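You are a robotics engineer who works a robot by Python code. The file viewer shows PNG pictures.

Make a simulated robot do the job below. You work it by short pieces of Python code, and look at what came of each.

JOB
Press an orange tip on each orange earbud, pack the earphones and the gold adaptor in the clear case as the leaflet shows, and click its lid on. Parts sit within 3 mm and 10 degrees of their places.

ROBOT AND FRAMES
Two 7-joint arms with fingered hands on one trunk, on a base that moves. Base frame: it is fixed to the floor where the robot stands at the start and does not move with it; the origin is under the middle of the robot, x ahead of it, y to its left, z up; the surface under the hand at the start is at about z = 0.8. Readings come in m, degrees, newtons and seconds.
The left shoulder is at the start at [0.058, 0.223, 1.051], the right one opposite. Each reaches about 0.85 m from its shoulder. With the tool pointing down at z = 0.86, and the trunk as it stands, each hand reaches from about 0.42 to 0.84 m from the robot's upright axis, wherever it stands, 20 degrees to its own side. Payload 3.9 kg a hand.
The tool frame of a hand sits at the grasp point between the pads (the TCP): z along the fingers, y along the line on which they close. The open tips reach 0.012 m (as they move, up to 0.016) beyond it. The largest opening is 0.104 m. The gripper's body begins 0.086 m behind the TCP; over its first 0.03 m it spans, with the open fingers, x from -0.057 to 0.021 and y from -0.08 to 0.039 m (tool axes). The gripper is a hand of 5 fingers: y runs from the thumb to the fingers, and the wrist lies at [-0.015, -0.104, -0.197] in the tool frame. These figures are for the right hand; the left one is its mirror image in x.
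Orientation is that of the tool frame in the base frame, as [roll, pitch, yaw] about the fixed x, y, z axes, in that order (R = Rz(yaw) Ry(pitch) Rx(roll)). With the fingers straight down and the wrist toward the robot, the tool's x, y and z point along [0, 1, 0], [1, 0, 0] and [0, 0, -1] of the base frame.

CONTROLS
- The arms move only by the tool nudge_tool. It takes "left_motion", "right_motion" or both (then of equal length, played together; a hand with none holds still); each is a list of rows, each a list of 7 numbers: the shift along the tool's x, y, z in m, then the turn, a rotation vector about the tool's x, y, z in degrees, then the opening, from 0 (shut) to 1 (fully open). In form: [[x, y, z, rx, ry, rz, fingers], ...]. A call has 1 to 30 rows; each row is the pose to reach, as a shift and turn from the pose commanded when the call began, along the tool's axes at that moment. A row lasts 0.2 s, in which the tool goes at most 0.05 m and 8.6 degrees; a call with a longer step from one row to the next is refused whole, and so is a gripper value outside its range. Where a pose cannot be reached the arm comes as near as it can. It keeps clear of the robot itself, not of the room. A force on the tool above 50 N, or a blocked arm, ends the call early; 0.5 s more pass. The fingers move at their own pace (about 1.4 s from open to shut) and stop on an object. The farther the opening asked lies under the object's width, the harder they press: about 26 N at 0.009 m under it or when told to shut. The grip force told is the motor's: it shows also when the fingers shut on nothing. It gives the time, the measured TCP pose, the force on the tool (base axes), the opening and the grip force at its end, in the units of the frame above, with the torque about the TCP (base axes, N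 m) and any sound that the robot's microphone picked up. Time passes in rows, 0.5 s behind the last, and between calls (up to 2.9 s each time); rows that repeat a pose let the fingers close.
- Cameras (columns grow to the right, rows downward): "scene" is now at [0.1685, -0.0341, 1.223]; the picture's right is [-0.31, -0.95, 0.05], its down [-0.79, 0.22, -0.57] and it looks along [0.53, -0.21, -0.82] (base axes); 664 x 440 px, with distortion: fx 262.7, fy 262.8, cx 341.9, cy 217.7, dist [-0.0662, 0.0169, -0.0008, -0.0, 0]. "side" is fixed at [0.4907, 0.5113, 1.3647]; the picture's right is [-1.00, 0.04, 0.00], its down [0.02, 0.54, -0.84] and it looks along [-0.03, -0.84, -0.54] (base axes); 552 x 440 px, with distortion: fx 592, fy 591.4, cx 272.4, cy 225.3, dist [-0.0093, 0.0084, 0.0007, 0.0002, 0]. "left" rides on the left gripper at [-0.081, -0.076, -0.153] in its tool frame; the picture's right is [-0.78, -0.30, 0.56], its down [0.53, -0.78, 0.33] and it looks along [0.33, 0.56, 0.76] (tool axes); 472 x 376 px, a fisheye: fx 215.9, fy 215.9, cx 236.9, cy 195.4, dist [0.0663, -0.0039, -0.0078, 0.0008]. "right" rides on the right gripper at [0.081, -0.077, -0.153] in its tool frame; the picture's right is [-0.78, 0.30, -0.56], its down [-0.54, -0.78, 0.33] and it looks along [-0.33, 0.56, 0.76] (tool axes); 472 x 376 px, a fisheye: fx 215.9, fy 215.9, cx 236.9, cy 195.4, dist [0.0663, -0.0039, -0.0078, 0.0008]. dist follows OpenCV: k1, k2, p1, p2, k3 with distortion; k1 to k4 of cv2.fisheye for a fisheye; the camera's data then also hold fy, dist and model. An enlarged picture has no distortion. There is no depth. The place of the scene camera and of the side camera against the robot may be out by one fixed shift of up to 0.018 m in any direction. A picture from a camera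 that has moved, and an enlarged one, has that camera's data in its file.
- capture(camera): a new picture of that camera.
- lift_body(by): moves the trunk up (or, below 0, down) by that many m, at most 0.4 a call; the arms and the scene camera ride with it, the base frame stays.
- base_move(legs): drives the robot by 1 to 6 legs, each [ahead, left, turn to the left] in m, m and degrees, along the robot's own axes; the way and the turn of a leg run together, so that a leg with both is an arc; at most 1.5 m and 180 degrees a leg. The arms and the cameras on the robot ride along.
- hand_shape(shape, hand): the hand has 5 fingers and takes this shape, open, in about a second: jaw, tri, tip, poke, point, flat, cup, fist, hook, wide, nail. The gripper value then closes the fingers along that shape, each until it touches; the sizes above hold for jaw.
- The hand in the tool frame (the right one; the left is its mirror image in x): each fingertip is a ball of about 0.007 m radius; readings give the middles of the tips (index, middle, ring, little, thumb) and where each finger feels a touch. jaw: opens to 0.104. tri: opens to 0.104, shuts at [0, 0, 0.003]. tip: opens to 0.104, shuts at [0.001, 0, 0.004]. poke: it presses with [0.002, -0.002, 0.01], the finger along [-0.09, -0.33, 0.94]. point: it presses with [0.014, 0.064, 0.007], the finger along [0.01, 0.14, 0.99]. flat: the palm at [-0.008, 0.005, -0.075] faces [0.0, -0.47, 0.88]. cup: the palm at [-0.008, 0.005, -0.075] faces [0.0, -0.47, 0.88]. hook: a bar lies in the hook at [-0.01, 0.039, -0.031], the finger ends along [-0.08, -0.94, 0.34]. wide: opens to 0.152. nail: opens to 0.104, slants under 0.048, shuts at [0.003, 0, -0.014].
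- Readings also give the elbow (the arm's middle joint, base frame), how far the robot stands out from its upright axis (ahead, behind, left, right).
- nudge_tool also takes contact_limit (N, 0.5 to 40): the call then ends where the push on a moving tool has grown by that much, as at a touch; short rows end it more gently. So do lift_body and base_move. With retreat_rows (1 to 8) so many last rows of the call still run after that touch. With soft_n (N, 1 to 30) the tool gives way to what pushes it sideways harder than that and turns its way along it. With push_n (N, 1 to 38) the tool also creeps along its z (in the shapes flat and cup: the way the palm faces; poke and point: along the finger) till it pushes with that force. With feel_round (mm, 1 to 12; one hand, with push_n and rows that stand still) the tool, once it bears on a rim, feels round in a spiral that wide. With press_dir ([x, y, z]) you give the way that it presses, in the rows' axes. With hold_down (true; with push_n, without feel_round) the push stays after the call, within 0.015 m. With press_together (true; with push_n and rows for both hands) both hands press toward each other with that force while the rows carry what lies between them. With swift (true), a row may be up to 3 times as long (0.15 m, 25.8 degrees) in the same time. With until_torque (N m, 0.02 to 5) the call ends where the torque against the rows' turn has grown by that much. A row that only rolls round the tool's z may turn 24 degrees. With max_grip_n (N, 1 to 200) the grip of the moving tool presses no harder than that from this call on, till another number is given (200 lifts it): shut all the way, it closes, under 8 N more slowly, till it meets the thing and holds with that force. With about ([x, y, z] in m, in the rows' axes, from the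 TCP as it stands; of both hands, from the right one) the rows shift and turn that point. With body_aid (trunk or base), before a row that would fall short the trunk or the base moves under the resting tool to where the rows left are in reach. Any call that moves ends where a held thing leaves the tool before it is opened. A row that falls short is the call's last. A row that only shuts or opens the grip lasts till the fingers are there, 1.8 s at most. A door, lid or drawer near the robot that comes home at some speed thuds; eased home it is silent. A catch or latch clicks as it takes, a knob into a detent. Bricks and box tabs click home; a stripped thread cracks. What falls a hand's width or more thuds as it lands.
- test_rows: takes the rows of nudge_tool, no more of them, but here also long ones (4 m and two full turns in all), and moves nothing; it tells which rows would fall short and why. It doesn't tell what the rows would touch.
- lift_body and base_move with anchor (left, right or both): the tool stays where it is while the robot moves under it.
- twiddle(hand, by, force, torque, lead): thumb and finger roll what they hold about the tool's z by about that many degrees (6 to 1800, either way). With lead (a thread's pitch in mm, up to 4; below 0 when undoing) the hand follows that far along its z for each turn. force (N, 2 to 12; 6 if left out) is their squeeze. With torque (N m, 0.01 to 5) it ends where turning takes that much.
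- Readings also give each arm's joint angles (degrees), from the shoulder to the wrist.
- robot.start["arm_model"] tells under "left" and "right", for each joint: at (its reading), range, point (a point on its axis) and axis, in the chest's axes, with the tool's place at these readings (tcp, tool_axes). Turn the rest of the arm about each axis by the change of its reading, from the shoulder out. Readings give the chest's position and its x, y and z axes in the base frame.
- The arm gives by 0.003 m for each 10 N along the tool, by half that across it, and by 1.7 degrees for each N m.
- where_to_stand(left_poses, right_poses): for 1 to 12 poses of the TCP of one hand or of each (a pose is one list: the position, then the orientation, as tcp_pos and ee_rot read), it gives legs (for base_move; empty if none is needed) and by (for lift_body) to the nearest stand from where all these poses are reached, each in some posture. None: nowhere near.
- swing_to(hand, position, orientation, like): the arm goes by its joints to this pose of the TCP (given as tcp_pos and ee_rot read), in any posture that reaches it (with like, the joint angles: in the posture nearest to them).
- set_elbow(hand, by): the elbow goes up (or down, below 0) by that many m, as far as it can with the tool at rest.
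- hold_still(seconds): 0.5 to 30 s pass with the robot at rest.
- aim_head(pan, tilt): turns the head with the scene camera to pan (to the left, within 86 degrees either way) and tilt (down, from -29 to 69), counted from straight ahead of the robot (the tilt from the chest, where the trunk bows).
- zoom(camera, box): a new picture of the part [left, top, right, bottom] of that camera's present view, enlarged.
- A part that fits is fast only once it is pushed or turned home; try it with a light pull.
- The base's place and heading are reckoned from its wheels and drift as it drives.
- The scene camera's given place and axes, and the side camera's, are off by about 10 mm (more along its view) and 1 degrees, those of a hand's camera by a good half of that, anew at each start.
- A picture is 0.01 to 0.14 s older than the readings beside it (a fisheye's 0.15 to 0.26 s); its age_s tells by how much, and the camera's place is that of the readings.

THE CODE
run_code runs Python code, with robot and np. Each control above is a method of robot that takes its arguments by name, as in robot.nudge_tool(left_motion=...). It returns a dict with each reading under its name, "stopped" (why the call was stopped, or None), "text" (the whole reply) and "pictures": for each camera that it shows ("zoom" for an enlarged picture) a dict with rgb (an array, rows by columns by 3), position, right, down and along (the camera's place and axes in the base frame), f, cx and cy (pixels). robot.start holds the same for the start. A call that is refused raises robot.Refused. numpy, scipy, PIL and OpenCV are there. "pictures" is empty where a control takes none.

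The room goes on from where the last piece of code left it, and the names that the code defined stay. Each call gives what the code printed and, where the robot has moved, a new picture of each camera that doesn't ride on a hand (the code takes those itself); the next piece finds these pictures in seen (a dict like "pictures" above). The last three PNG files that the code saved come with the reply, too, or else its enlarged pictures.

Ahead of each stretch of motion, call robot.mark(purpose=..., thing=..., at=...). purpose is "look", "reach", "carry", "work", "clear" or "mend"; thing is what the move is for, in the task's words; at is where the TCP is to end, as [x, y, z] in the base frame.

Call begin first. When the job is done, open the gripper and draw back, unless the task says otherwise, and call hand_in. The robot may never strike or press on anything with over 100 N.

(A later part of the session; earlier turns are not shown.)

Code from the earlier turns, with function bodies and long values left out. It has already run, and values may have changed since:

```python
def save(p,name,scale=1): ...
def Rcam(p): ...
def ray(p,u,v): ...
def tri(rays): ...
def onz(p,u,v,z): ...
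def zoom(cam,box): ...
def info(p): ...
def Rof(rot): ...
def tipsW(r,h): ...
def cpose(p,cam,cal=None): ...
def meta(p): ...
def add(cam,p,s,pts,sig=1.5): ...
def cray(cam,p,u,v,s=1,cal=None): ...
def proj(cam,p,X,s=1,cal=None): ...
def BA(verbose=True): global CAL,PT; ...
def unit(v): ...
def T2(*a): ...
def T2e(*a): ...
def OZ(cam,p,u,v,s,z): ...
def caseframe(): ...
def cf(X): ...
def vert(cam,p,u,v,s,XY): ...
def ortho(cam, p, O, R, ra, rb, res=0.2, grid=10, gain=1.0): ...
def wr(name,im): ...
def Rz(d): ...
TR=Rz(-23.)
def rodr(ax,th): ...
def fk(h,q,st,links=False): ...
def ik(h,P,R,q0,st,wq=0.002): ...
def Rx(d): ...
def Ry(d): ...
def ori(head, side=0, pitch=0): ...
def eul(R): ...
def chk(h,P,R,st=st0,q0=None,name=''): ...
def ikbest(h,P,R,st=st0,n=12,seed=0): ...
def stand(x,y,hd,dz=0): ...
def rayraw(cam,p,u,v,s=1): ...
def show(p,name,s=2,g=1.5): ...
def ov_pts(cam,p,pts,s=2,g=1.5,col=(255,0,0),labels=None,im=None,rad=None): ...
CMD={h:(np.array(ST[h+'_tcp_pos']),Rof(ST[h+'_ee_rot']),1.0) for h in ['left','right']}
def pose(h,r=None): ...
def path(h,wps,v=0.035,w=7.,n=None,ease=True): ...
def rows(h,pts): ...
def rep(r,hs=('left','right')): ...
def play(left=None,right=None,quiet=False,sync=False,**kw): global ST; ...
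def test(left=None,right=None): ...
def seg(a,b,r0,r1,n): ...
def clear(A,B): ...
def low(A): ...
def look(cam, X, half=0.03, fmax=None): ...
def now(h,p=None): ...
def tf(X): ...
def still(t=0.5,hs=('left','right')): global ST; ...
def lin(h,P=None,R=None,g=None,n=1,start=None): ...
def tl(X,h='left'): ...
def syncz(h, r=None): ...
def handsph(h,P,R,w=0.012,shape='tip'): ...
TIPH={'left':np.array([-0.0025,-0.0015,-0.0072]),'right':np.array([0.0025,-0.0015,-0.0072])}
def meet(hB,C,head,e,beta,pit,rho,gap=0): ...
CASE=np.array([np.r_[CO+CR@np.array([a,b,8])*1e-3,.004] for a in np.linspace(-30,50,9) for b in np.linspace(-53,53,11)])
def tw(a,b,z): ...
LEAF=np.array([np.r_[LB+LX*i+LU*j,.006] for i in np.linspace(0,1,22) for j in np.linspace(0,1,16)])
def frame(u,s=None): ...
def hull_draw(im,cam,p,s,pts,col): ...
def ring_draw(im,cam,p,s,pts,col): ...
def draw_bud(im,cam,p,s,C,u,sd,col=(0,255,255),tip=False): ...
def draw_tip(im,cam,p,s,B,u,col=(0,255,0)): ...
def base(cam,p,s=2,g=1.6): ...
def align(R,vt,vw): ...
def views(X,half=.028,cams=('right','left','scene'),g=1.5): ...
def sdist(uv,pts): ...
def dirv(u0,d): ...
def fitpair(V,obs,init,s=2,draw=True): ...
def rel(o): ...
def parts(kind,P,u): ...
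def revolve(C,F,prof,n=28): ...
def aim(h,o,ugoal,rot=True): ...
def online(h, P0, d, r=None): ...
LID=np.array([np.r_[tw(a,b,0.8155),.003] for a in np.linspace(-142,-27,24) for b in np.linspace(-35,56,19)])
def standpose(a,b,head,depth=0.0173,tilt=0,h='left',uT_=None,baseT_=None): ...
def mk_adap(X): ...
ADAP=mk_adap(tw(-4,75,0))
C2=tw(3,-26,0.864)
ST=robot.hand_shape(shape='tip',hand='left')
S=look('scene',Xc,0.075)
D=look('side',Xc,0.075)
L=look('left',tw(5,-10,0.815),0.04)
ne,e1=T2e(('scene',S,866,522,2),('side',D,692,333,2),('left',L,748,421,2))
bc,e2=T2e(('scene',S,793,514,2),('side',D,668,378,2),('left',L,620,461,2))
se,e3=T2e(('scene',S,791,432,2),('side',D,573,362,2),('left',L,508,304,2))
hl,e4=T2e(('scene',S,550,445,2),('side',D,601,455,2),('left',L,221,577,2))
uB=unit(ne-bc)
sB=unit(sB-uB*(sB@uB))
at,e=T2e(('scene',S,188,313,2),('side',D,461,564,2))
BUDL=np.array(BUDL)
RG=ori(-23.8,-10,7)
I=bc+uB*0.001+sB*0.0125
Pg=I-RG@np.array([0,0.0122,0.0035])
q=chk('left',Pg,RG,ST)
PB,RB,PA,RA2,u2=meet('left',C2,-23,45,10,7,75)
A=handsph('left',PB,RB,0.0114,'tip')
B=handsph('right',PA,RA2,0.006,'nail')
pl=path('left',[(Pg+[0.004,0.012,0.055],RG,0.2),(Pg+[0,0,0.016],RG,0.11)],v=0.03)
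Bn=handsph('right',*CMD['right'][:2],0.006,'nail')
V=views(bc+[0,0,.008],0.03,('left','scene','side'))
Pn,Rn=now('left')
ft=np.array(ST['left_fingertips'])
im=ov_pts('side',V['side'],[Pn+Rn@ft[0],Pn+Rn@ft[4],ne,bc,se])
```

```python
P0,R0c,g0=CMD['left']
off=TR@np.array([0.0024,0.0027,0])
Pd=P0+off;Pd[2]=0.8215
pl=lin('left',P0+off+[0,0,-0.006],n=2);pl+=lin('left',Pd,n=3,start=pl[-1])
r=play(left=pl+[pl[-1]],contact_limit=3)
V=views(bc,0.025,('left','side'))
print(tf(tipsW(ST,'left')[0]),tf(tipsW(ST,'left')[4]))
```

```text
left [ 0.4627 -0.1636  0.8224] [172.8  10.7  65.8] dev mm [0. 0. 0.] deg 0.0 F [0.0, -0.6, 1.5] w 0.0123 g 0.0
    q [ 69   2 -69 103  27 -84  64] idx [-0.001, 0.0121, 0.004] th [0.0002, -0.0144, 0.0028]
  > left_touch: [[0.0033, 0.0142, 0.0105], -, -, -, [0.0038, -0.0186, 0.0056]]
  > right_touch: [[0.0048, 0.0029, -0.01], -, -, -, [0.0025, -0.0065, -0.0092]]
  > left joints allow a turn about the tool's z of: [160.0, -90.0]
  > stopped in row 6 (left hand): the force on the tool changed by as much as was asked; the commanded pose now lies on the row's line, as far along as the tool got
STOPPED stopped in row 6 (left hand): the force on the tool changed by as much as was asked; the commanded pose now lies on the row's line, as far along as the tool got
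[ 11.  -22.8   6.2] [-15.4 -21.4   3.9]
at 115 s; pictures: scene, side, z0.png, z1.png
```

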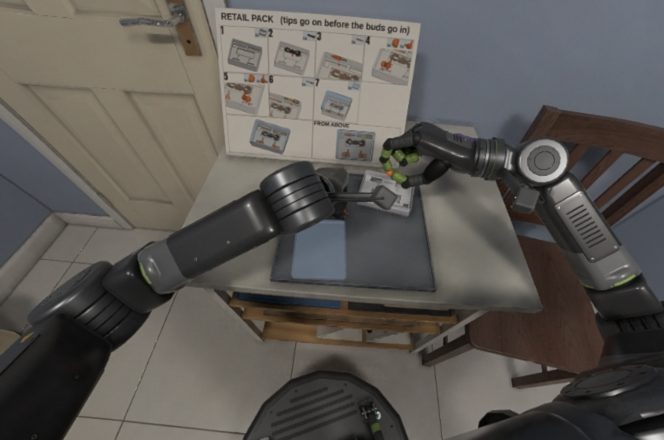

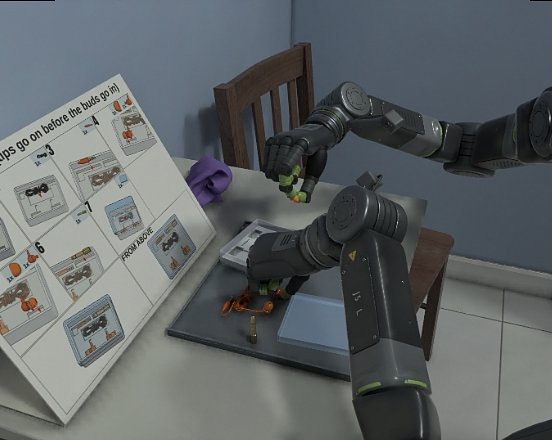

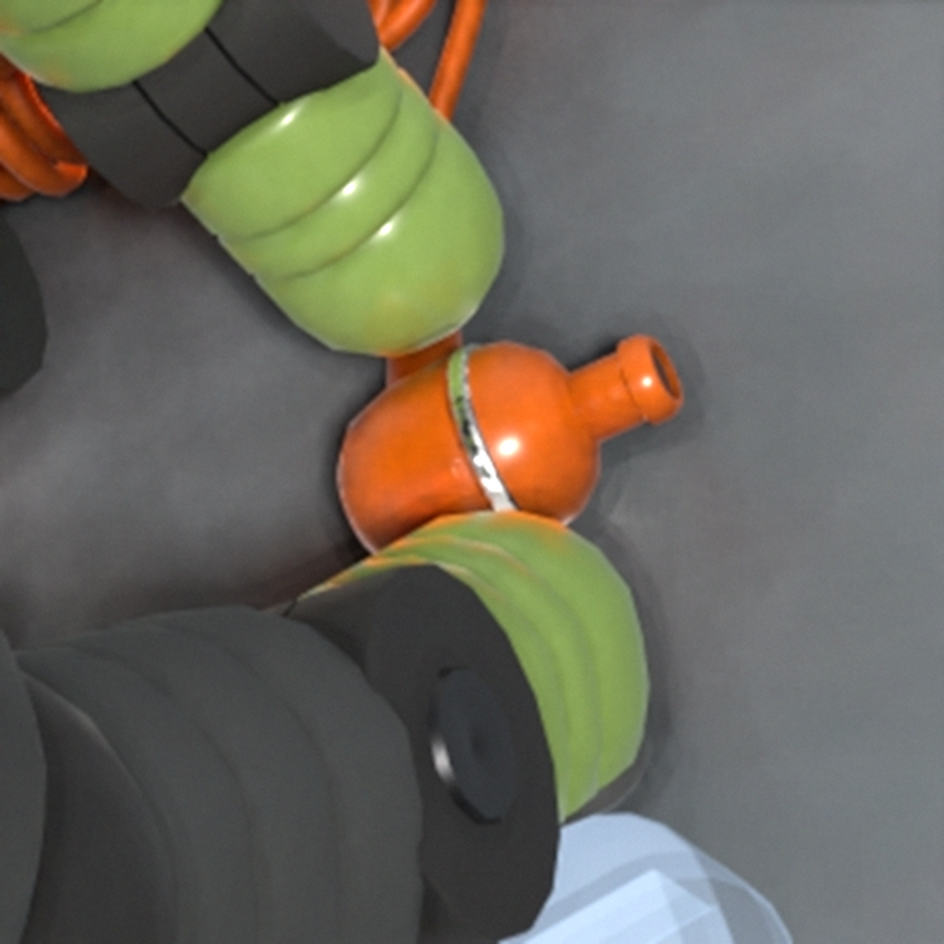

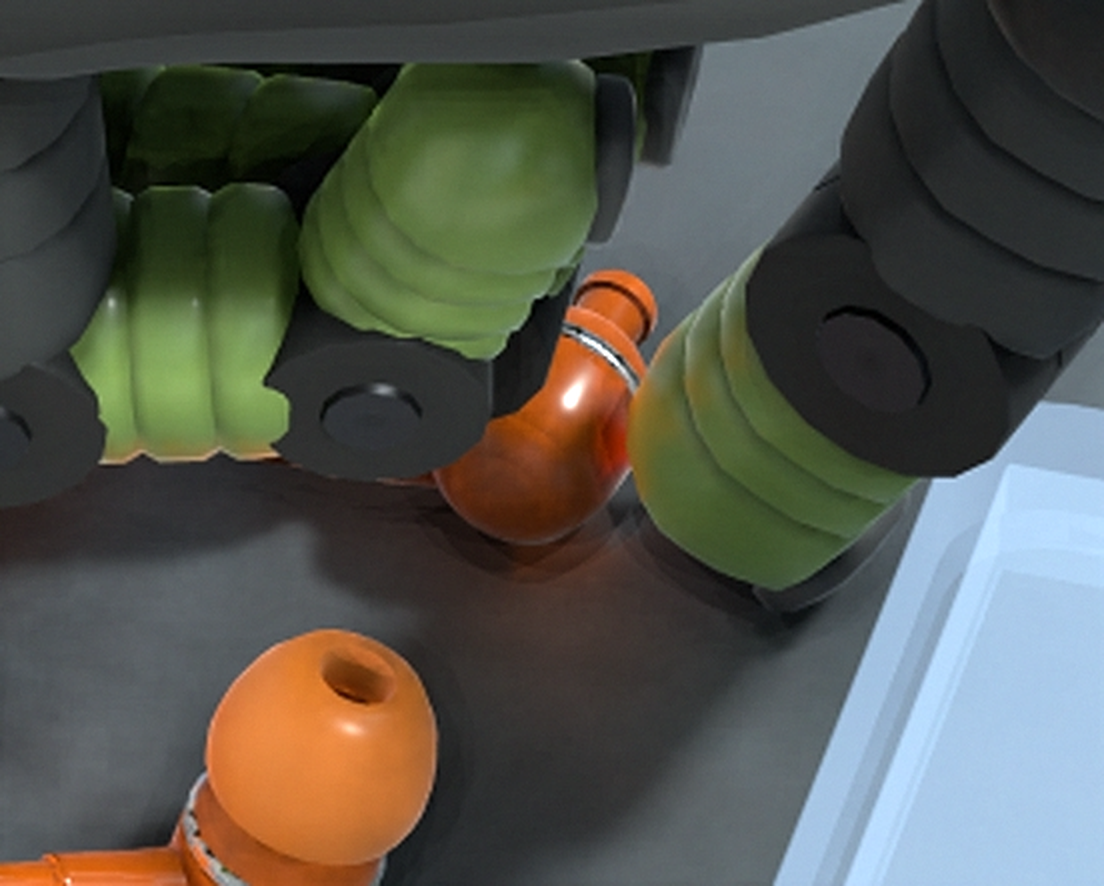

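```python
P0,R0c,g0=CMD['left']
r=play(left=[(P0,R0c,0.0)]*3,max_grip_n=7)
V=views(bc,0.025,('left','side'))
```

```text
left [ 0.462  -0.1636  0.8229] [172.7  10.8  65.7] dev mm [-0.7  0.   0.5] deg 0.2 F [-1.3, 0.8, 4.0] w 0.0022 g 6.8
    q [ 69   2 -69 103  27 -84  64] idx [-0.0006, 0.009, 0.0035] th [-0.0003, -0.0103, 0.0027]
  > left_mean force: [0.35, -0.19, 2.96]
  > left_touch: [[0.0013, 0.0073, 0.0076], -, -, -, [0.0008, -0.0058, 0.005]]
  > right_mean force: [0.04, 0.23, -0.07]
  > right_touch: [[0.0047, 0.0036, -0.0103], -, -, -, [0.0029, -0.007, -0.0101]]
  > left joints allow a turn about the tool's z of: [160.0, -90.0]
at 116 s; pictures: scene, side, z0.png, z1.png
```

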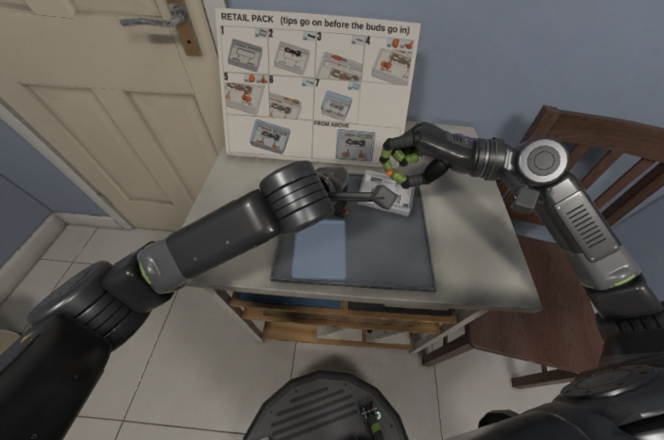

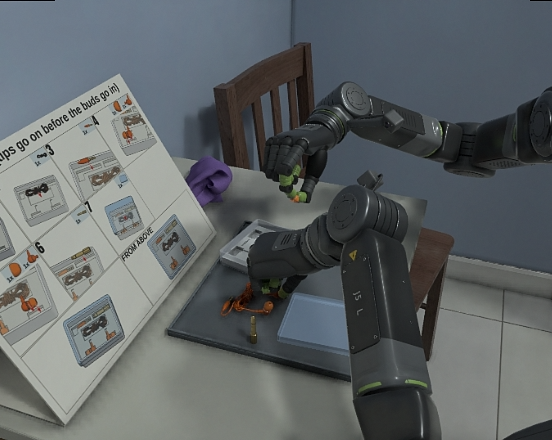

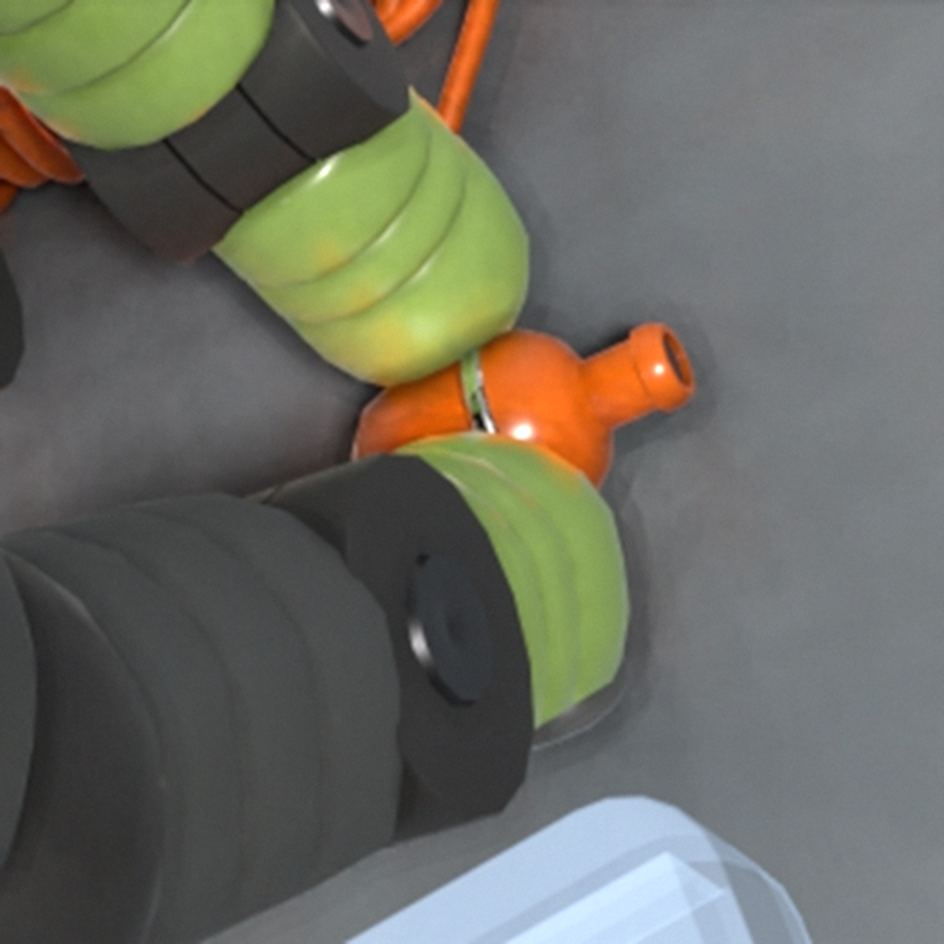

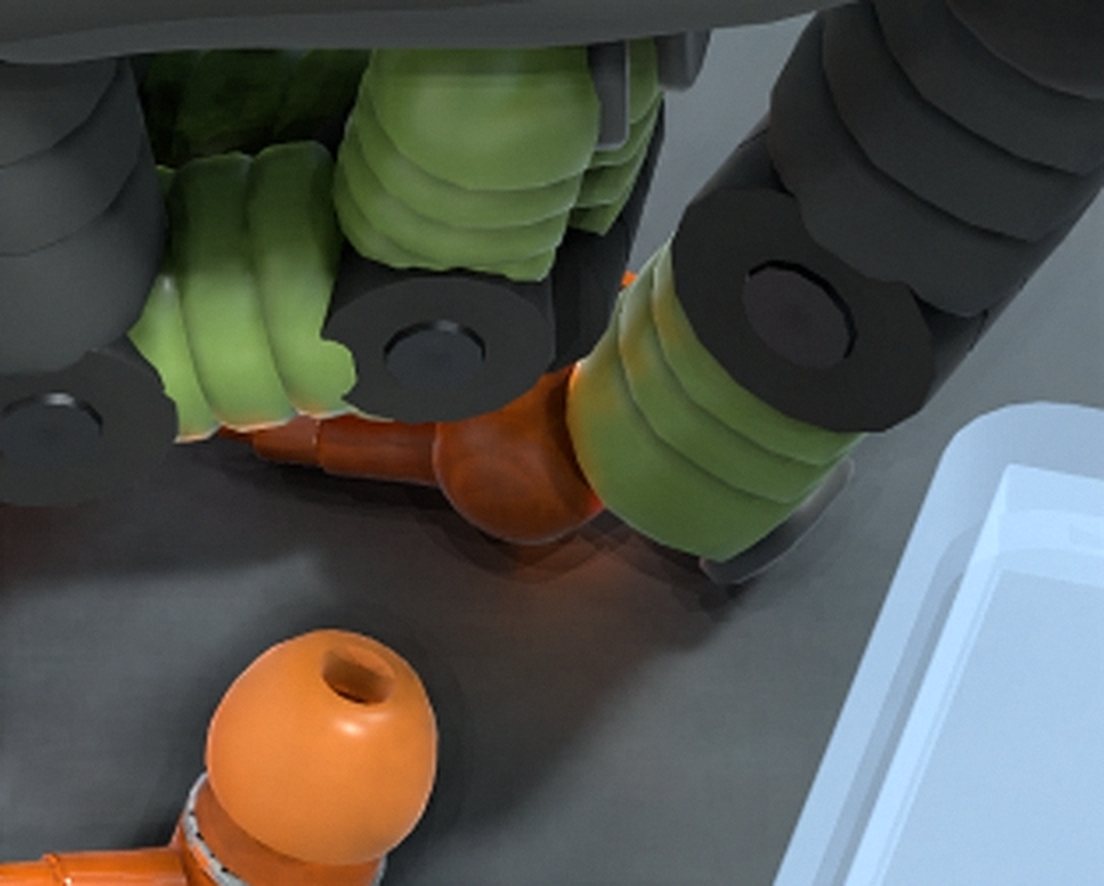

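```python
robot.mark(purpose='carry',thing='right earbud',at=[float(x) for x in PB])
P0,R0c,g0=CMD['left']
pl=lin('left',P0+[0,0,0.010],n=3)
r=play(left=pl+[pl[-1]]*2)
V=views(bc+[0,0,.008],0.025,('left','side','right'))
```

```text
left [ 0.4621 -0.1644  0.8327] [172.8  10.7  65.8] dev mm [-0.6 -0.8  0.3] deg 0.0 F [-0.3, -0.1, -0.7] w 0.0022 g 7.2
    q [ 70   2 -68 104  28 -85  64] idx [-0.0009, 0.0095, 0.0051] th [-0.0003, -0.0103, 0.0027]
  > left_mean force: [0.05, 0.19, 0.25]
  > left_touch: [[-0.0003, 0.0056, 0.007], -, -, -, [-0.0002, -0.0045, 0.0044]]
  > right_mean force: [-0.04, 0.11, -0.11]
  > right_touch: [[0.0054, 0.0034, -0.0096], -, -, -, [0.0035, -0.0074, -0.011]]
  > left joints allow a turn about the tool's z of: [160.0, -90.0]
at 117 s; pictures: scene, side, z0.png, z1.png, z2.png
```

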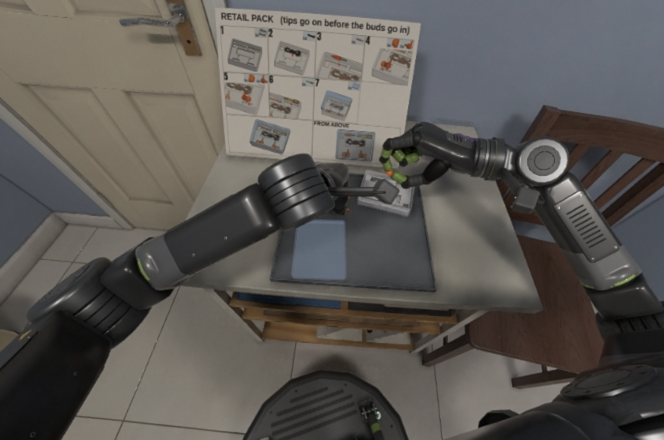

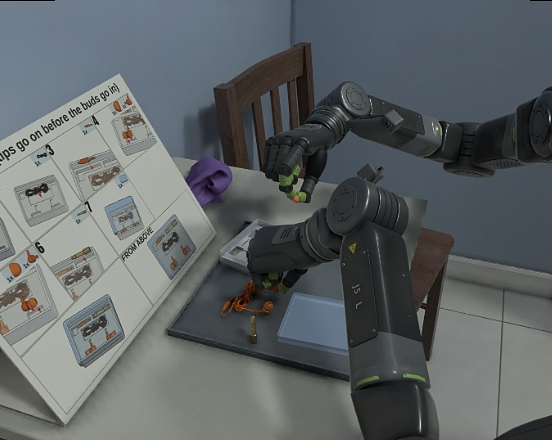

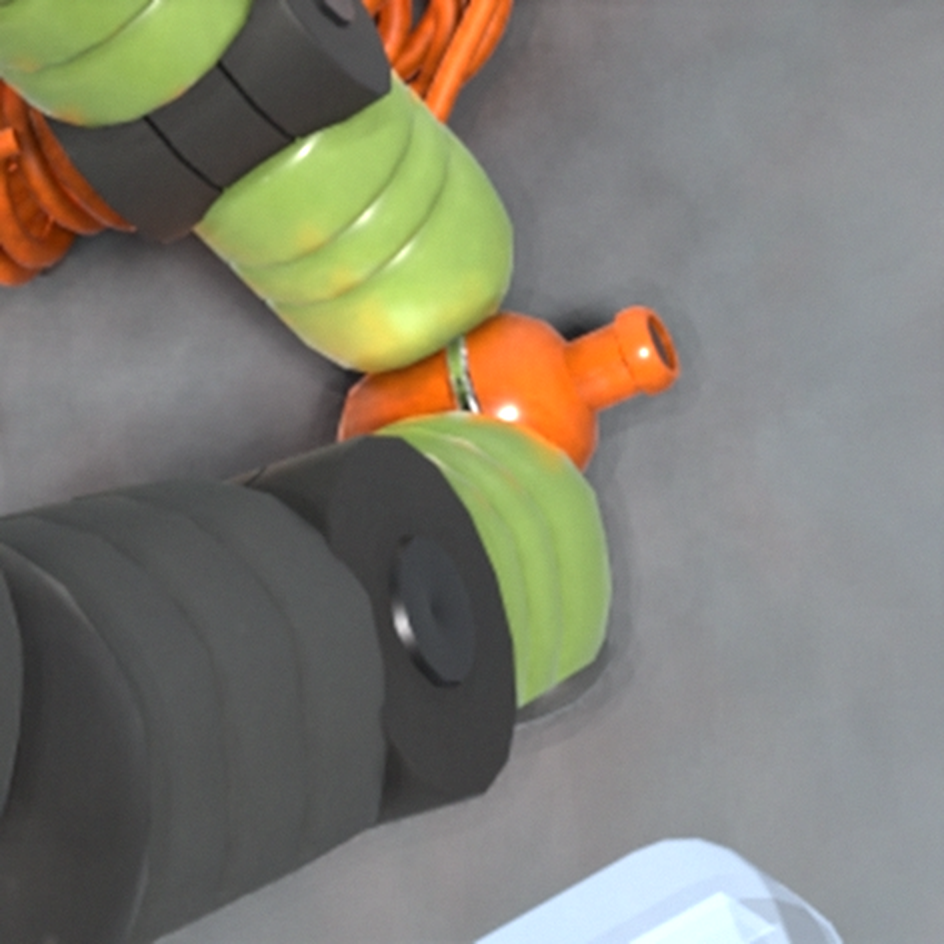

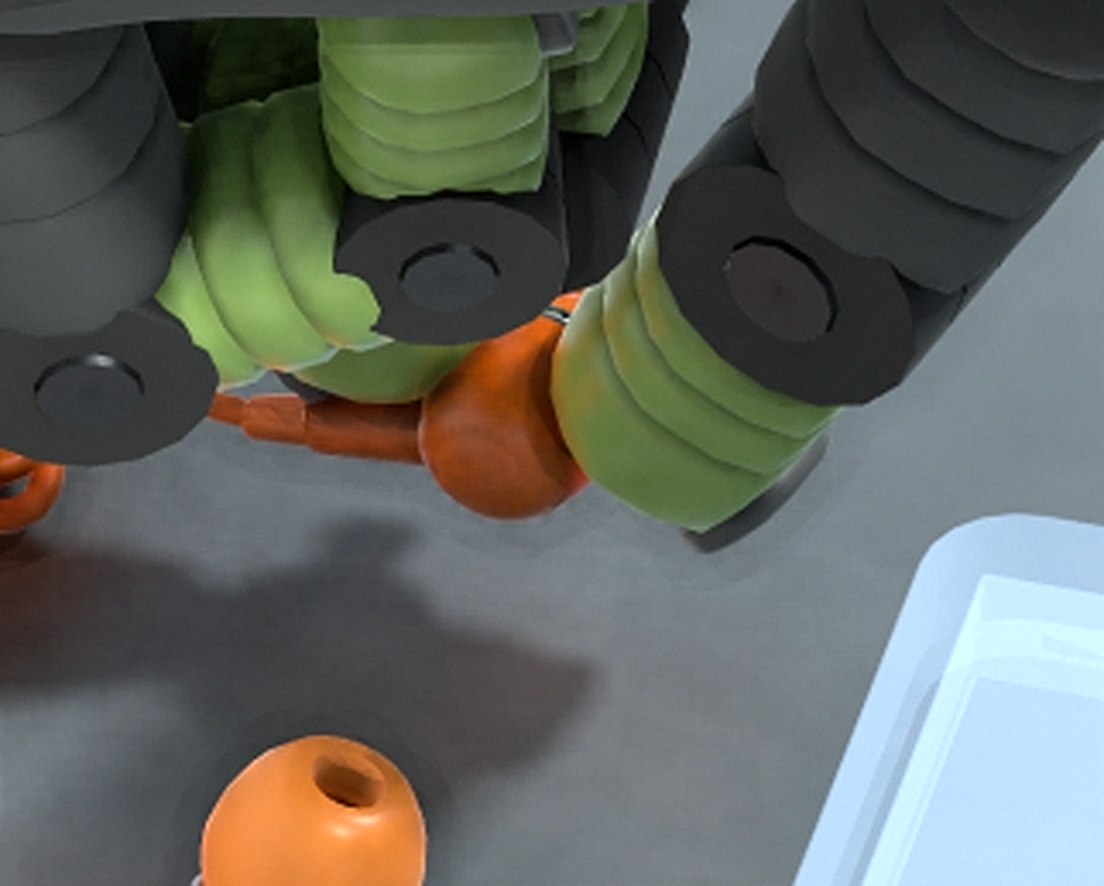

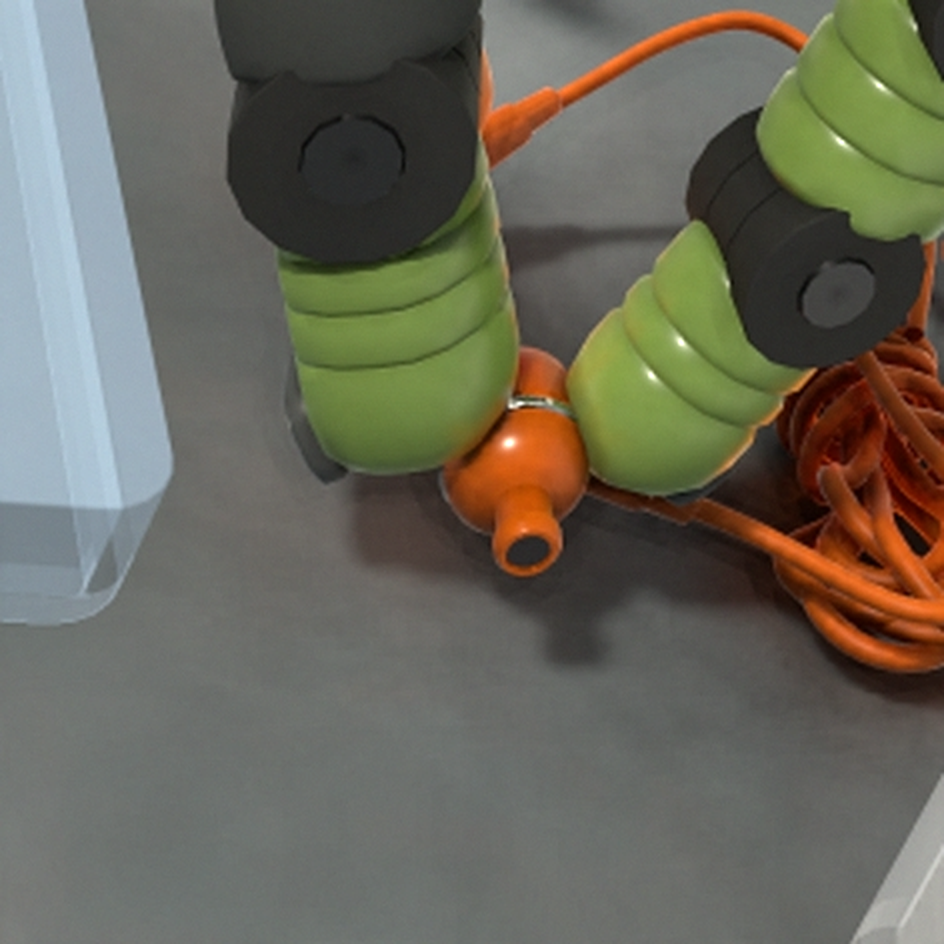

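```python
obs={('bud','left'):{'end':np.array([660,343.]),'lip':np.array([(640,307),(678,365),(655,394),(620,314)],float),'noz':np.array([(580,338),(605,326),(608,406),(630,397)],float),'body':np.array([(510,313),(540,322),(597,430),(586,468),(362,376),(343,410),(338,438)],float),'ring':np.array([(456,345),(460,380),(470,408)],float)},
('bud','right'):{'end':np.array([527,549.]),'lip':np.array([(492,545),(562,543),(527,576)],float),'body':np.array([(443,480),(460,517),(588,470),(570,510),(540,349),(563,366)],float),'ring':np.array([(515,403),(545,403),(570,410)],float)},
('bud','side'):{'body':np.array([(420,440),(440,487),(510,518),(560,505),(450,372),(490,338)],float),'ring':np.array([(555,314)],float)}}
o=fitpair(V,obs,{'bud':(bc+[0,0,.010],uB)})
Cb,ub=o['bud'];Pn,Rn=now('left')
print(tf(Cb),TR.T@ub,'in tool',Rn.T@(Cb-Pn)*1e3,Rn.T@ub,'cmd',tl(Cb))
```

```text
rms 2.1 offsets [[1.3, 0.3], [2.3, -1.4], [-0.4, -0.3]]
[  1.  -22.4   8.7] [-0.0372 -0.999   0.0241] in tool [ 2.2248  0.8403 10.8358] [-0.9867 -0.0347  0.1589] cmd [ 0.5  1.2 10. ]
at 117 s; pictures: z0.png, z1.png, z2.png
```

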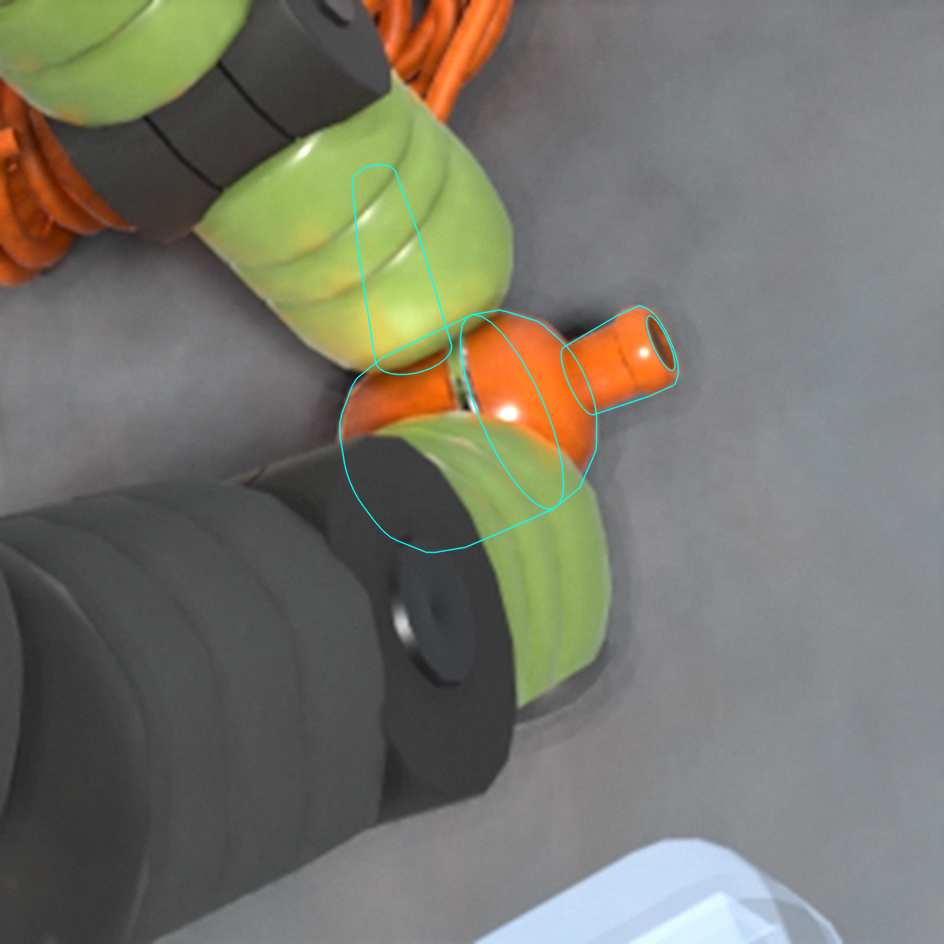

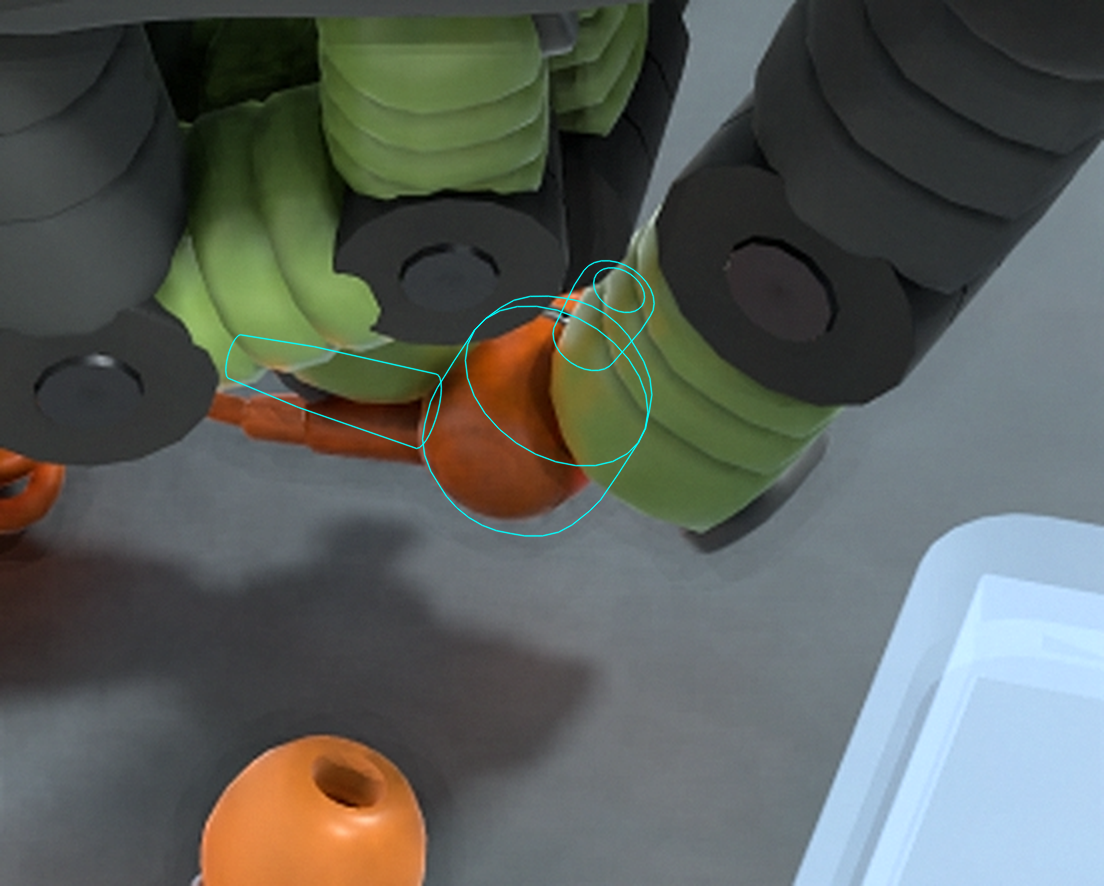

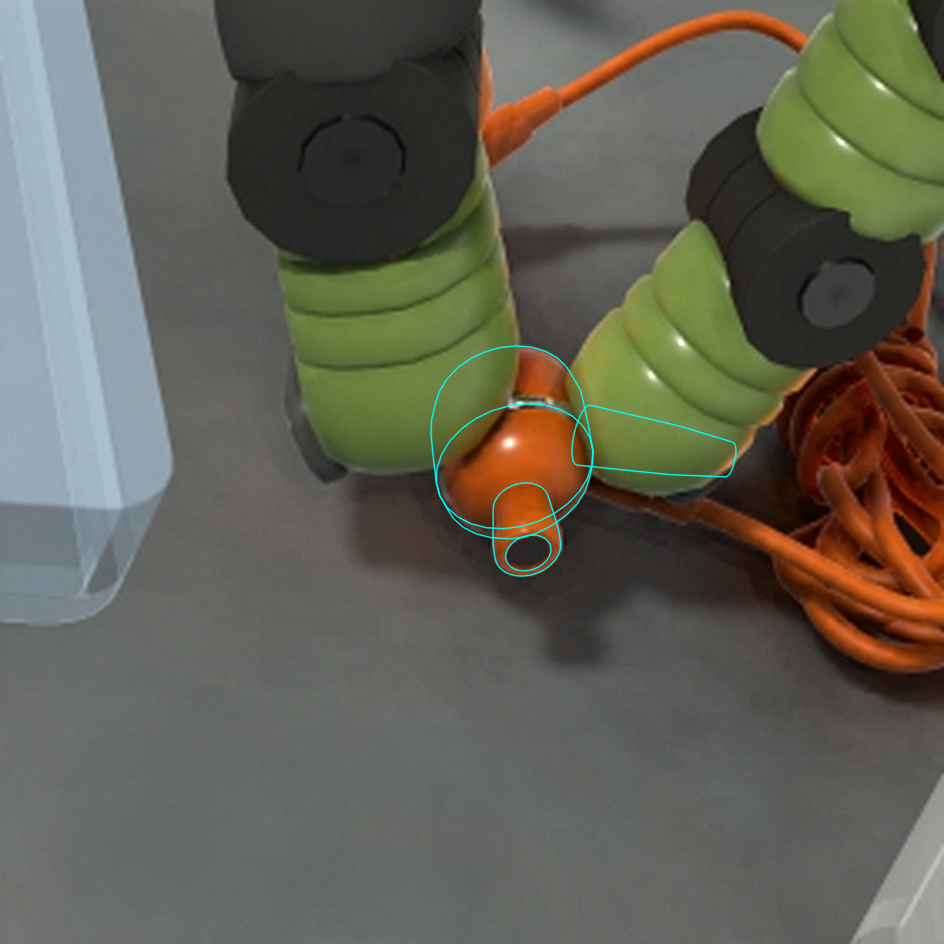

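```python
cBt=np.array([0.0005,0.001,0.0095]);uBt=unit(np.array([-0.988,-0.03,0.145]))
RB1=align(RB,uBt,u2);PB1=C2-RB1@cBt
TIPH['right']=np.array([0.0035,-0.002,-0.007])
PB,RB,PA,RA2,u2=meet('left',C2,-23,45,10,7,75,gap=0.012)
pl=path('left',[(PB1,RB1,0)],v=0.02,w=5,n=11)
pr=path('right',[(PA,RA2,0)],n=11)
for (a,b) in zip(pl,pr):
    A=handsph('left',a[0],a[1],0.005,'tip');B=handsph('right',b[0],b[1],0.005,'nail')
    print(clear(A,B)[0],clear(A,ADAP)[0],clear(A,BUDL)[0],clear(B,CASE)[0],end=' | ')
robot.mark(purpose='carry',thing='orange tip to the right earbud',at=[float(x) for x in PA])
r=play(left=pl+[pl[-1]]*2,right=pr+[pr[-1]]*2)
V=views(C2+u2*0.013,0.028,('left','right','scene'))
```

```text
60.5 35.5 19.6 78.3 | 60.5 33.8 20.5 74.0 | 59.7 32.2 21.4 69.3 | 58.9 30.8 22.3 64.7 | 56.9 29.6 23.2 59.9 | 52.4 28.6 24.1 55.4 | 45.6 27.9 24.9 50.8 | 38.1 26.3 24.8 46.7 | 29.7 25.0 24.4 42.6 | 21.1 23.9 24.0 39.2 | 12.7 23.2 23.6 35.9 | left [ 0.4655 -0.1627  0.8689] [173.7  53.3  67.8] dev mm [-0.2 -0.2 -1.1] deg 0.3 F [0.2, 0.9, 0.0] w 0.0022 g 7.1
    q [ 52  10 -50 107  42 -58  67] idx [-0.0009, 0.0095, 0.0051] th [-0.0003, -0.0103, 0.0027]
right [ 0.4664 -0.1785  0.8748] [136.2 -10.6 145.7] dev mm [1.  0.3 1.4] deg 0.6 F [-0.5, -0.5, -0.4] w 0.0047 g 2.7
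    q [ 16  51  -4 118 106 -43 -36] idx [0.0044, 0.0079, -0.0126] th [0.0023, -0.0121, -0.0157]
  > left_mean force: [-0.37, -0.11, 0.03]
  > left_touch: [[-0.0006, 0.0049, 0.0057], -, -, -, [0.0001, -0.0052, 0.0051]]
  > right_mean force: [-0.13, -0.13, 0.18]
  > right_touch: [[0.0052, 0.0035, -0.0102], -, -, -, [0.0028, -0.0059, -0.01]]
  > left joints allow a turn about the tool's z of: [30.0, -130.0]
  > right joints allow a turn about the tool's z of: [10.0, -170.0]
at 120 s; pictures: scene, side, z0.png, z1.png, z2.png
```

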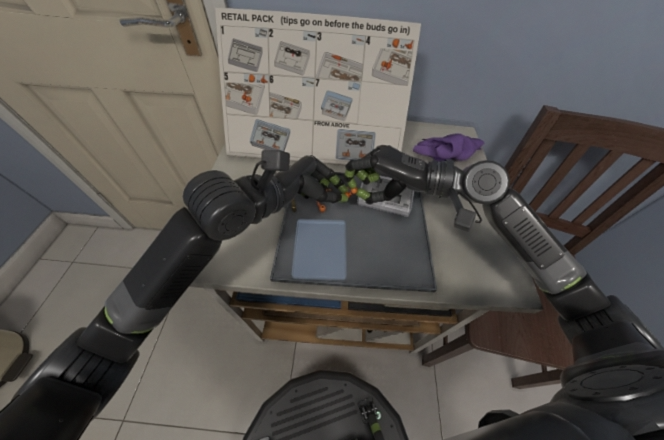

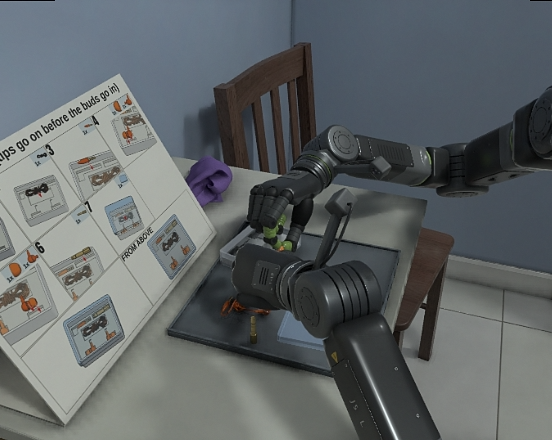

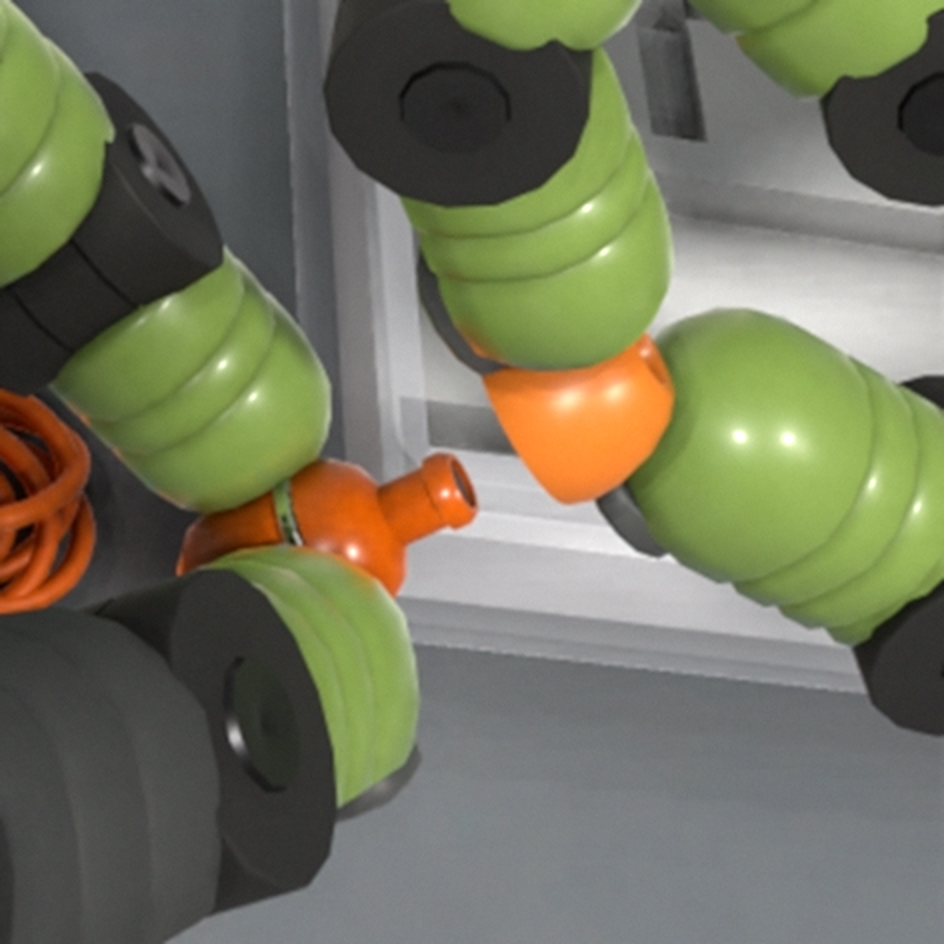

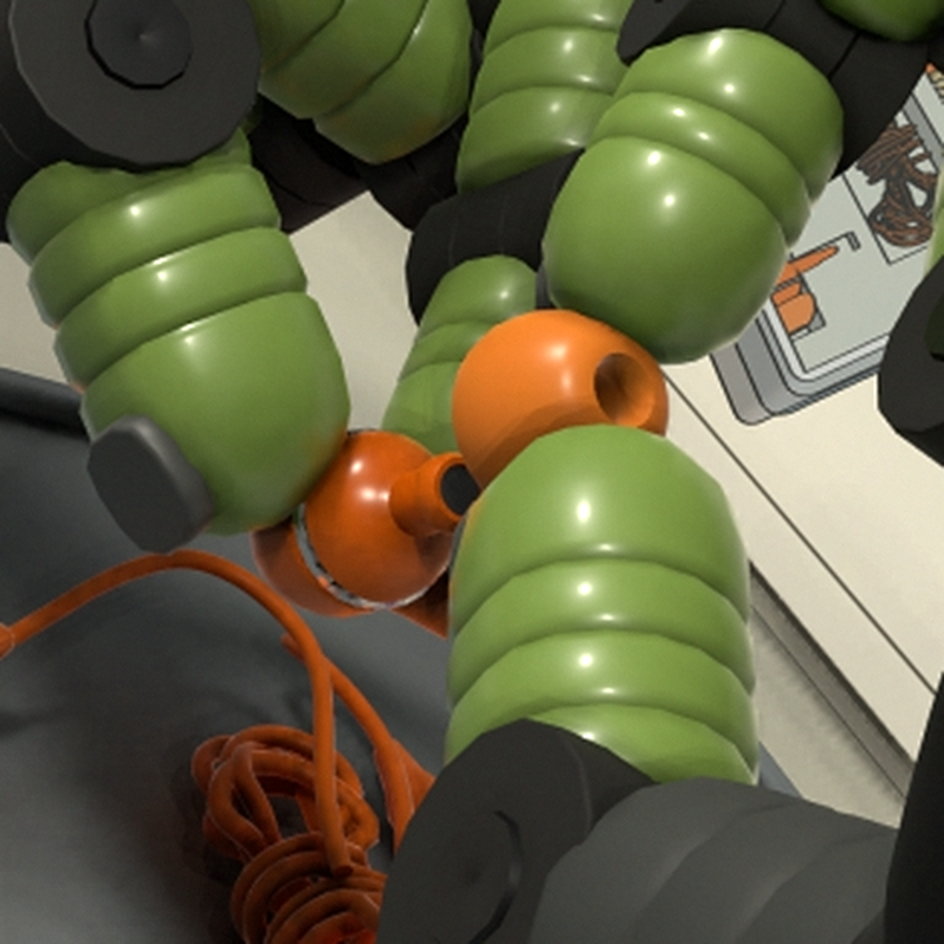

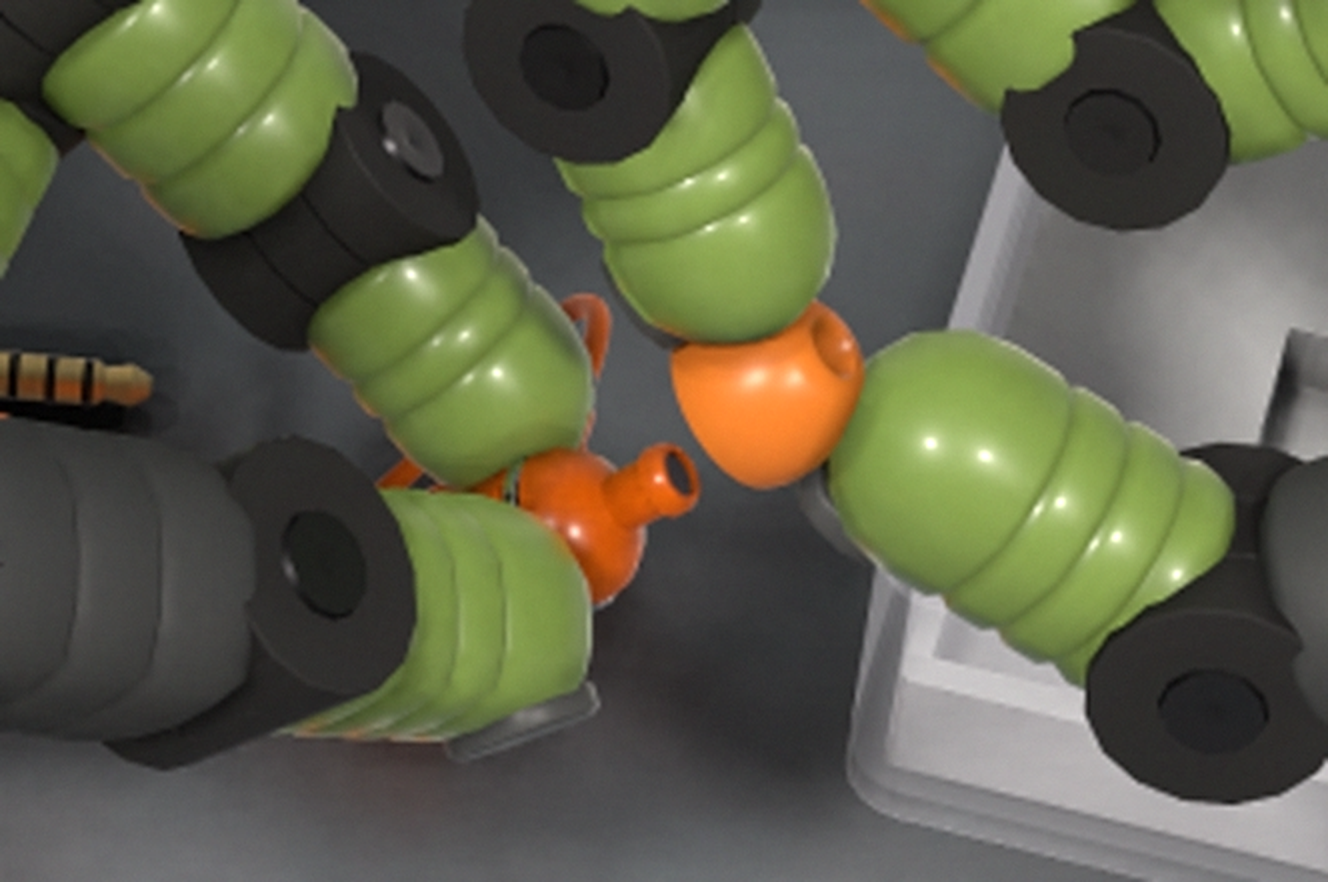

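```python
A_=lambda *p:np.array(p,float)
obs={('tip','left'):{'hole':A_(655,362),'sil':A_((484,376),(500,420),(525,462),(550,495),(566,503),(600,495),(640,465),(668,420),(672,390),(648,337))},
('bud','left'):{'end':A_(462,485),'lip':A_((442,453),(477,505),(457,528),(425,460)),'noz':A_((385,484),(415,470),(412,541),(440,526)),'body':A_((330,459),(360,468),(405,560),(398,594),(200,518),(183,545),(178,570)),'ring':A_((282,487),(286,520),(295,542))},
('tip','right'):{'hole':A_(624,391),'sil':A_((454,400),(465,365),(500,325),(550,310),(600,318),(650,355),(668,395),(666,430),(460,450),(475,480))},
('bud','right'):{'end':A_(460,488),'lip':A_((452,452),(447,530)),'noz':A_((412,472),(420,536)),'body':A_((375,429),(410,437),(430,452),(253,540),(265,580),(300,607),(340,616)),'ring':A_((300,520),(315,570),(345,598),(380,606))},
('tip','scene'):{'hole':A_(833,345),'sil':A_((672,355),(678,400),(705,450),(740,482),(770,488),(800,478),(835,445),(860,390),(862,360),(845,320),(815,300))},
('bud','scene'):{'end':A_(677,473),'lip':A_((660,443),(698,485),(680,515)),'noz':A_((615,472),(635,460),(640,525)),'body':A_((560,448),(595,455),(644,540),(630,580),(598,603)),'ring':A_((513,470),(511,497))}}
o=fitpair(V,obs,{'tip':(C2+u2*0.0193,u2),'bud':(C2,u2)});rel(o);print(u2,C2)
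```

```text
rms 1.09 offsets [[0.9, 0.4], [-0.4, -5.0], [-0.9, -0.8]]
tip base in bud frame (u,s,n) mm [18.69  1.3   2.29] tilt deg [2.5 2.2] bud (array([ 0.4665, -0.1728,  0.8589]), array([-0.2904, -0.6588,  0.6941])) tip (array([ 0.4623, -0.1837,  0.8737]), array([-0.2488, -0.6388,  0.7281]))
[-0.2763 -0.6509  0.7071] [ 0.4649 -0.1699  0.864 ]
at 120 s; pictures: z0.png, z1.png, z2.png
```

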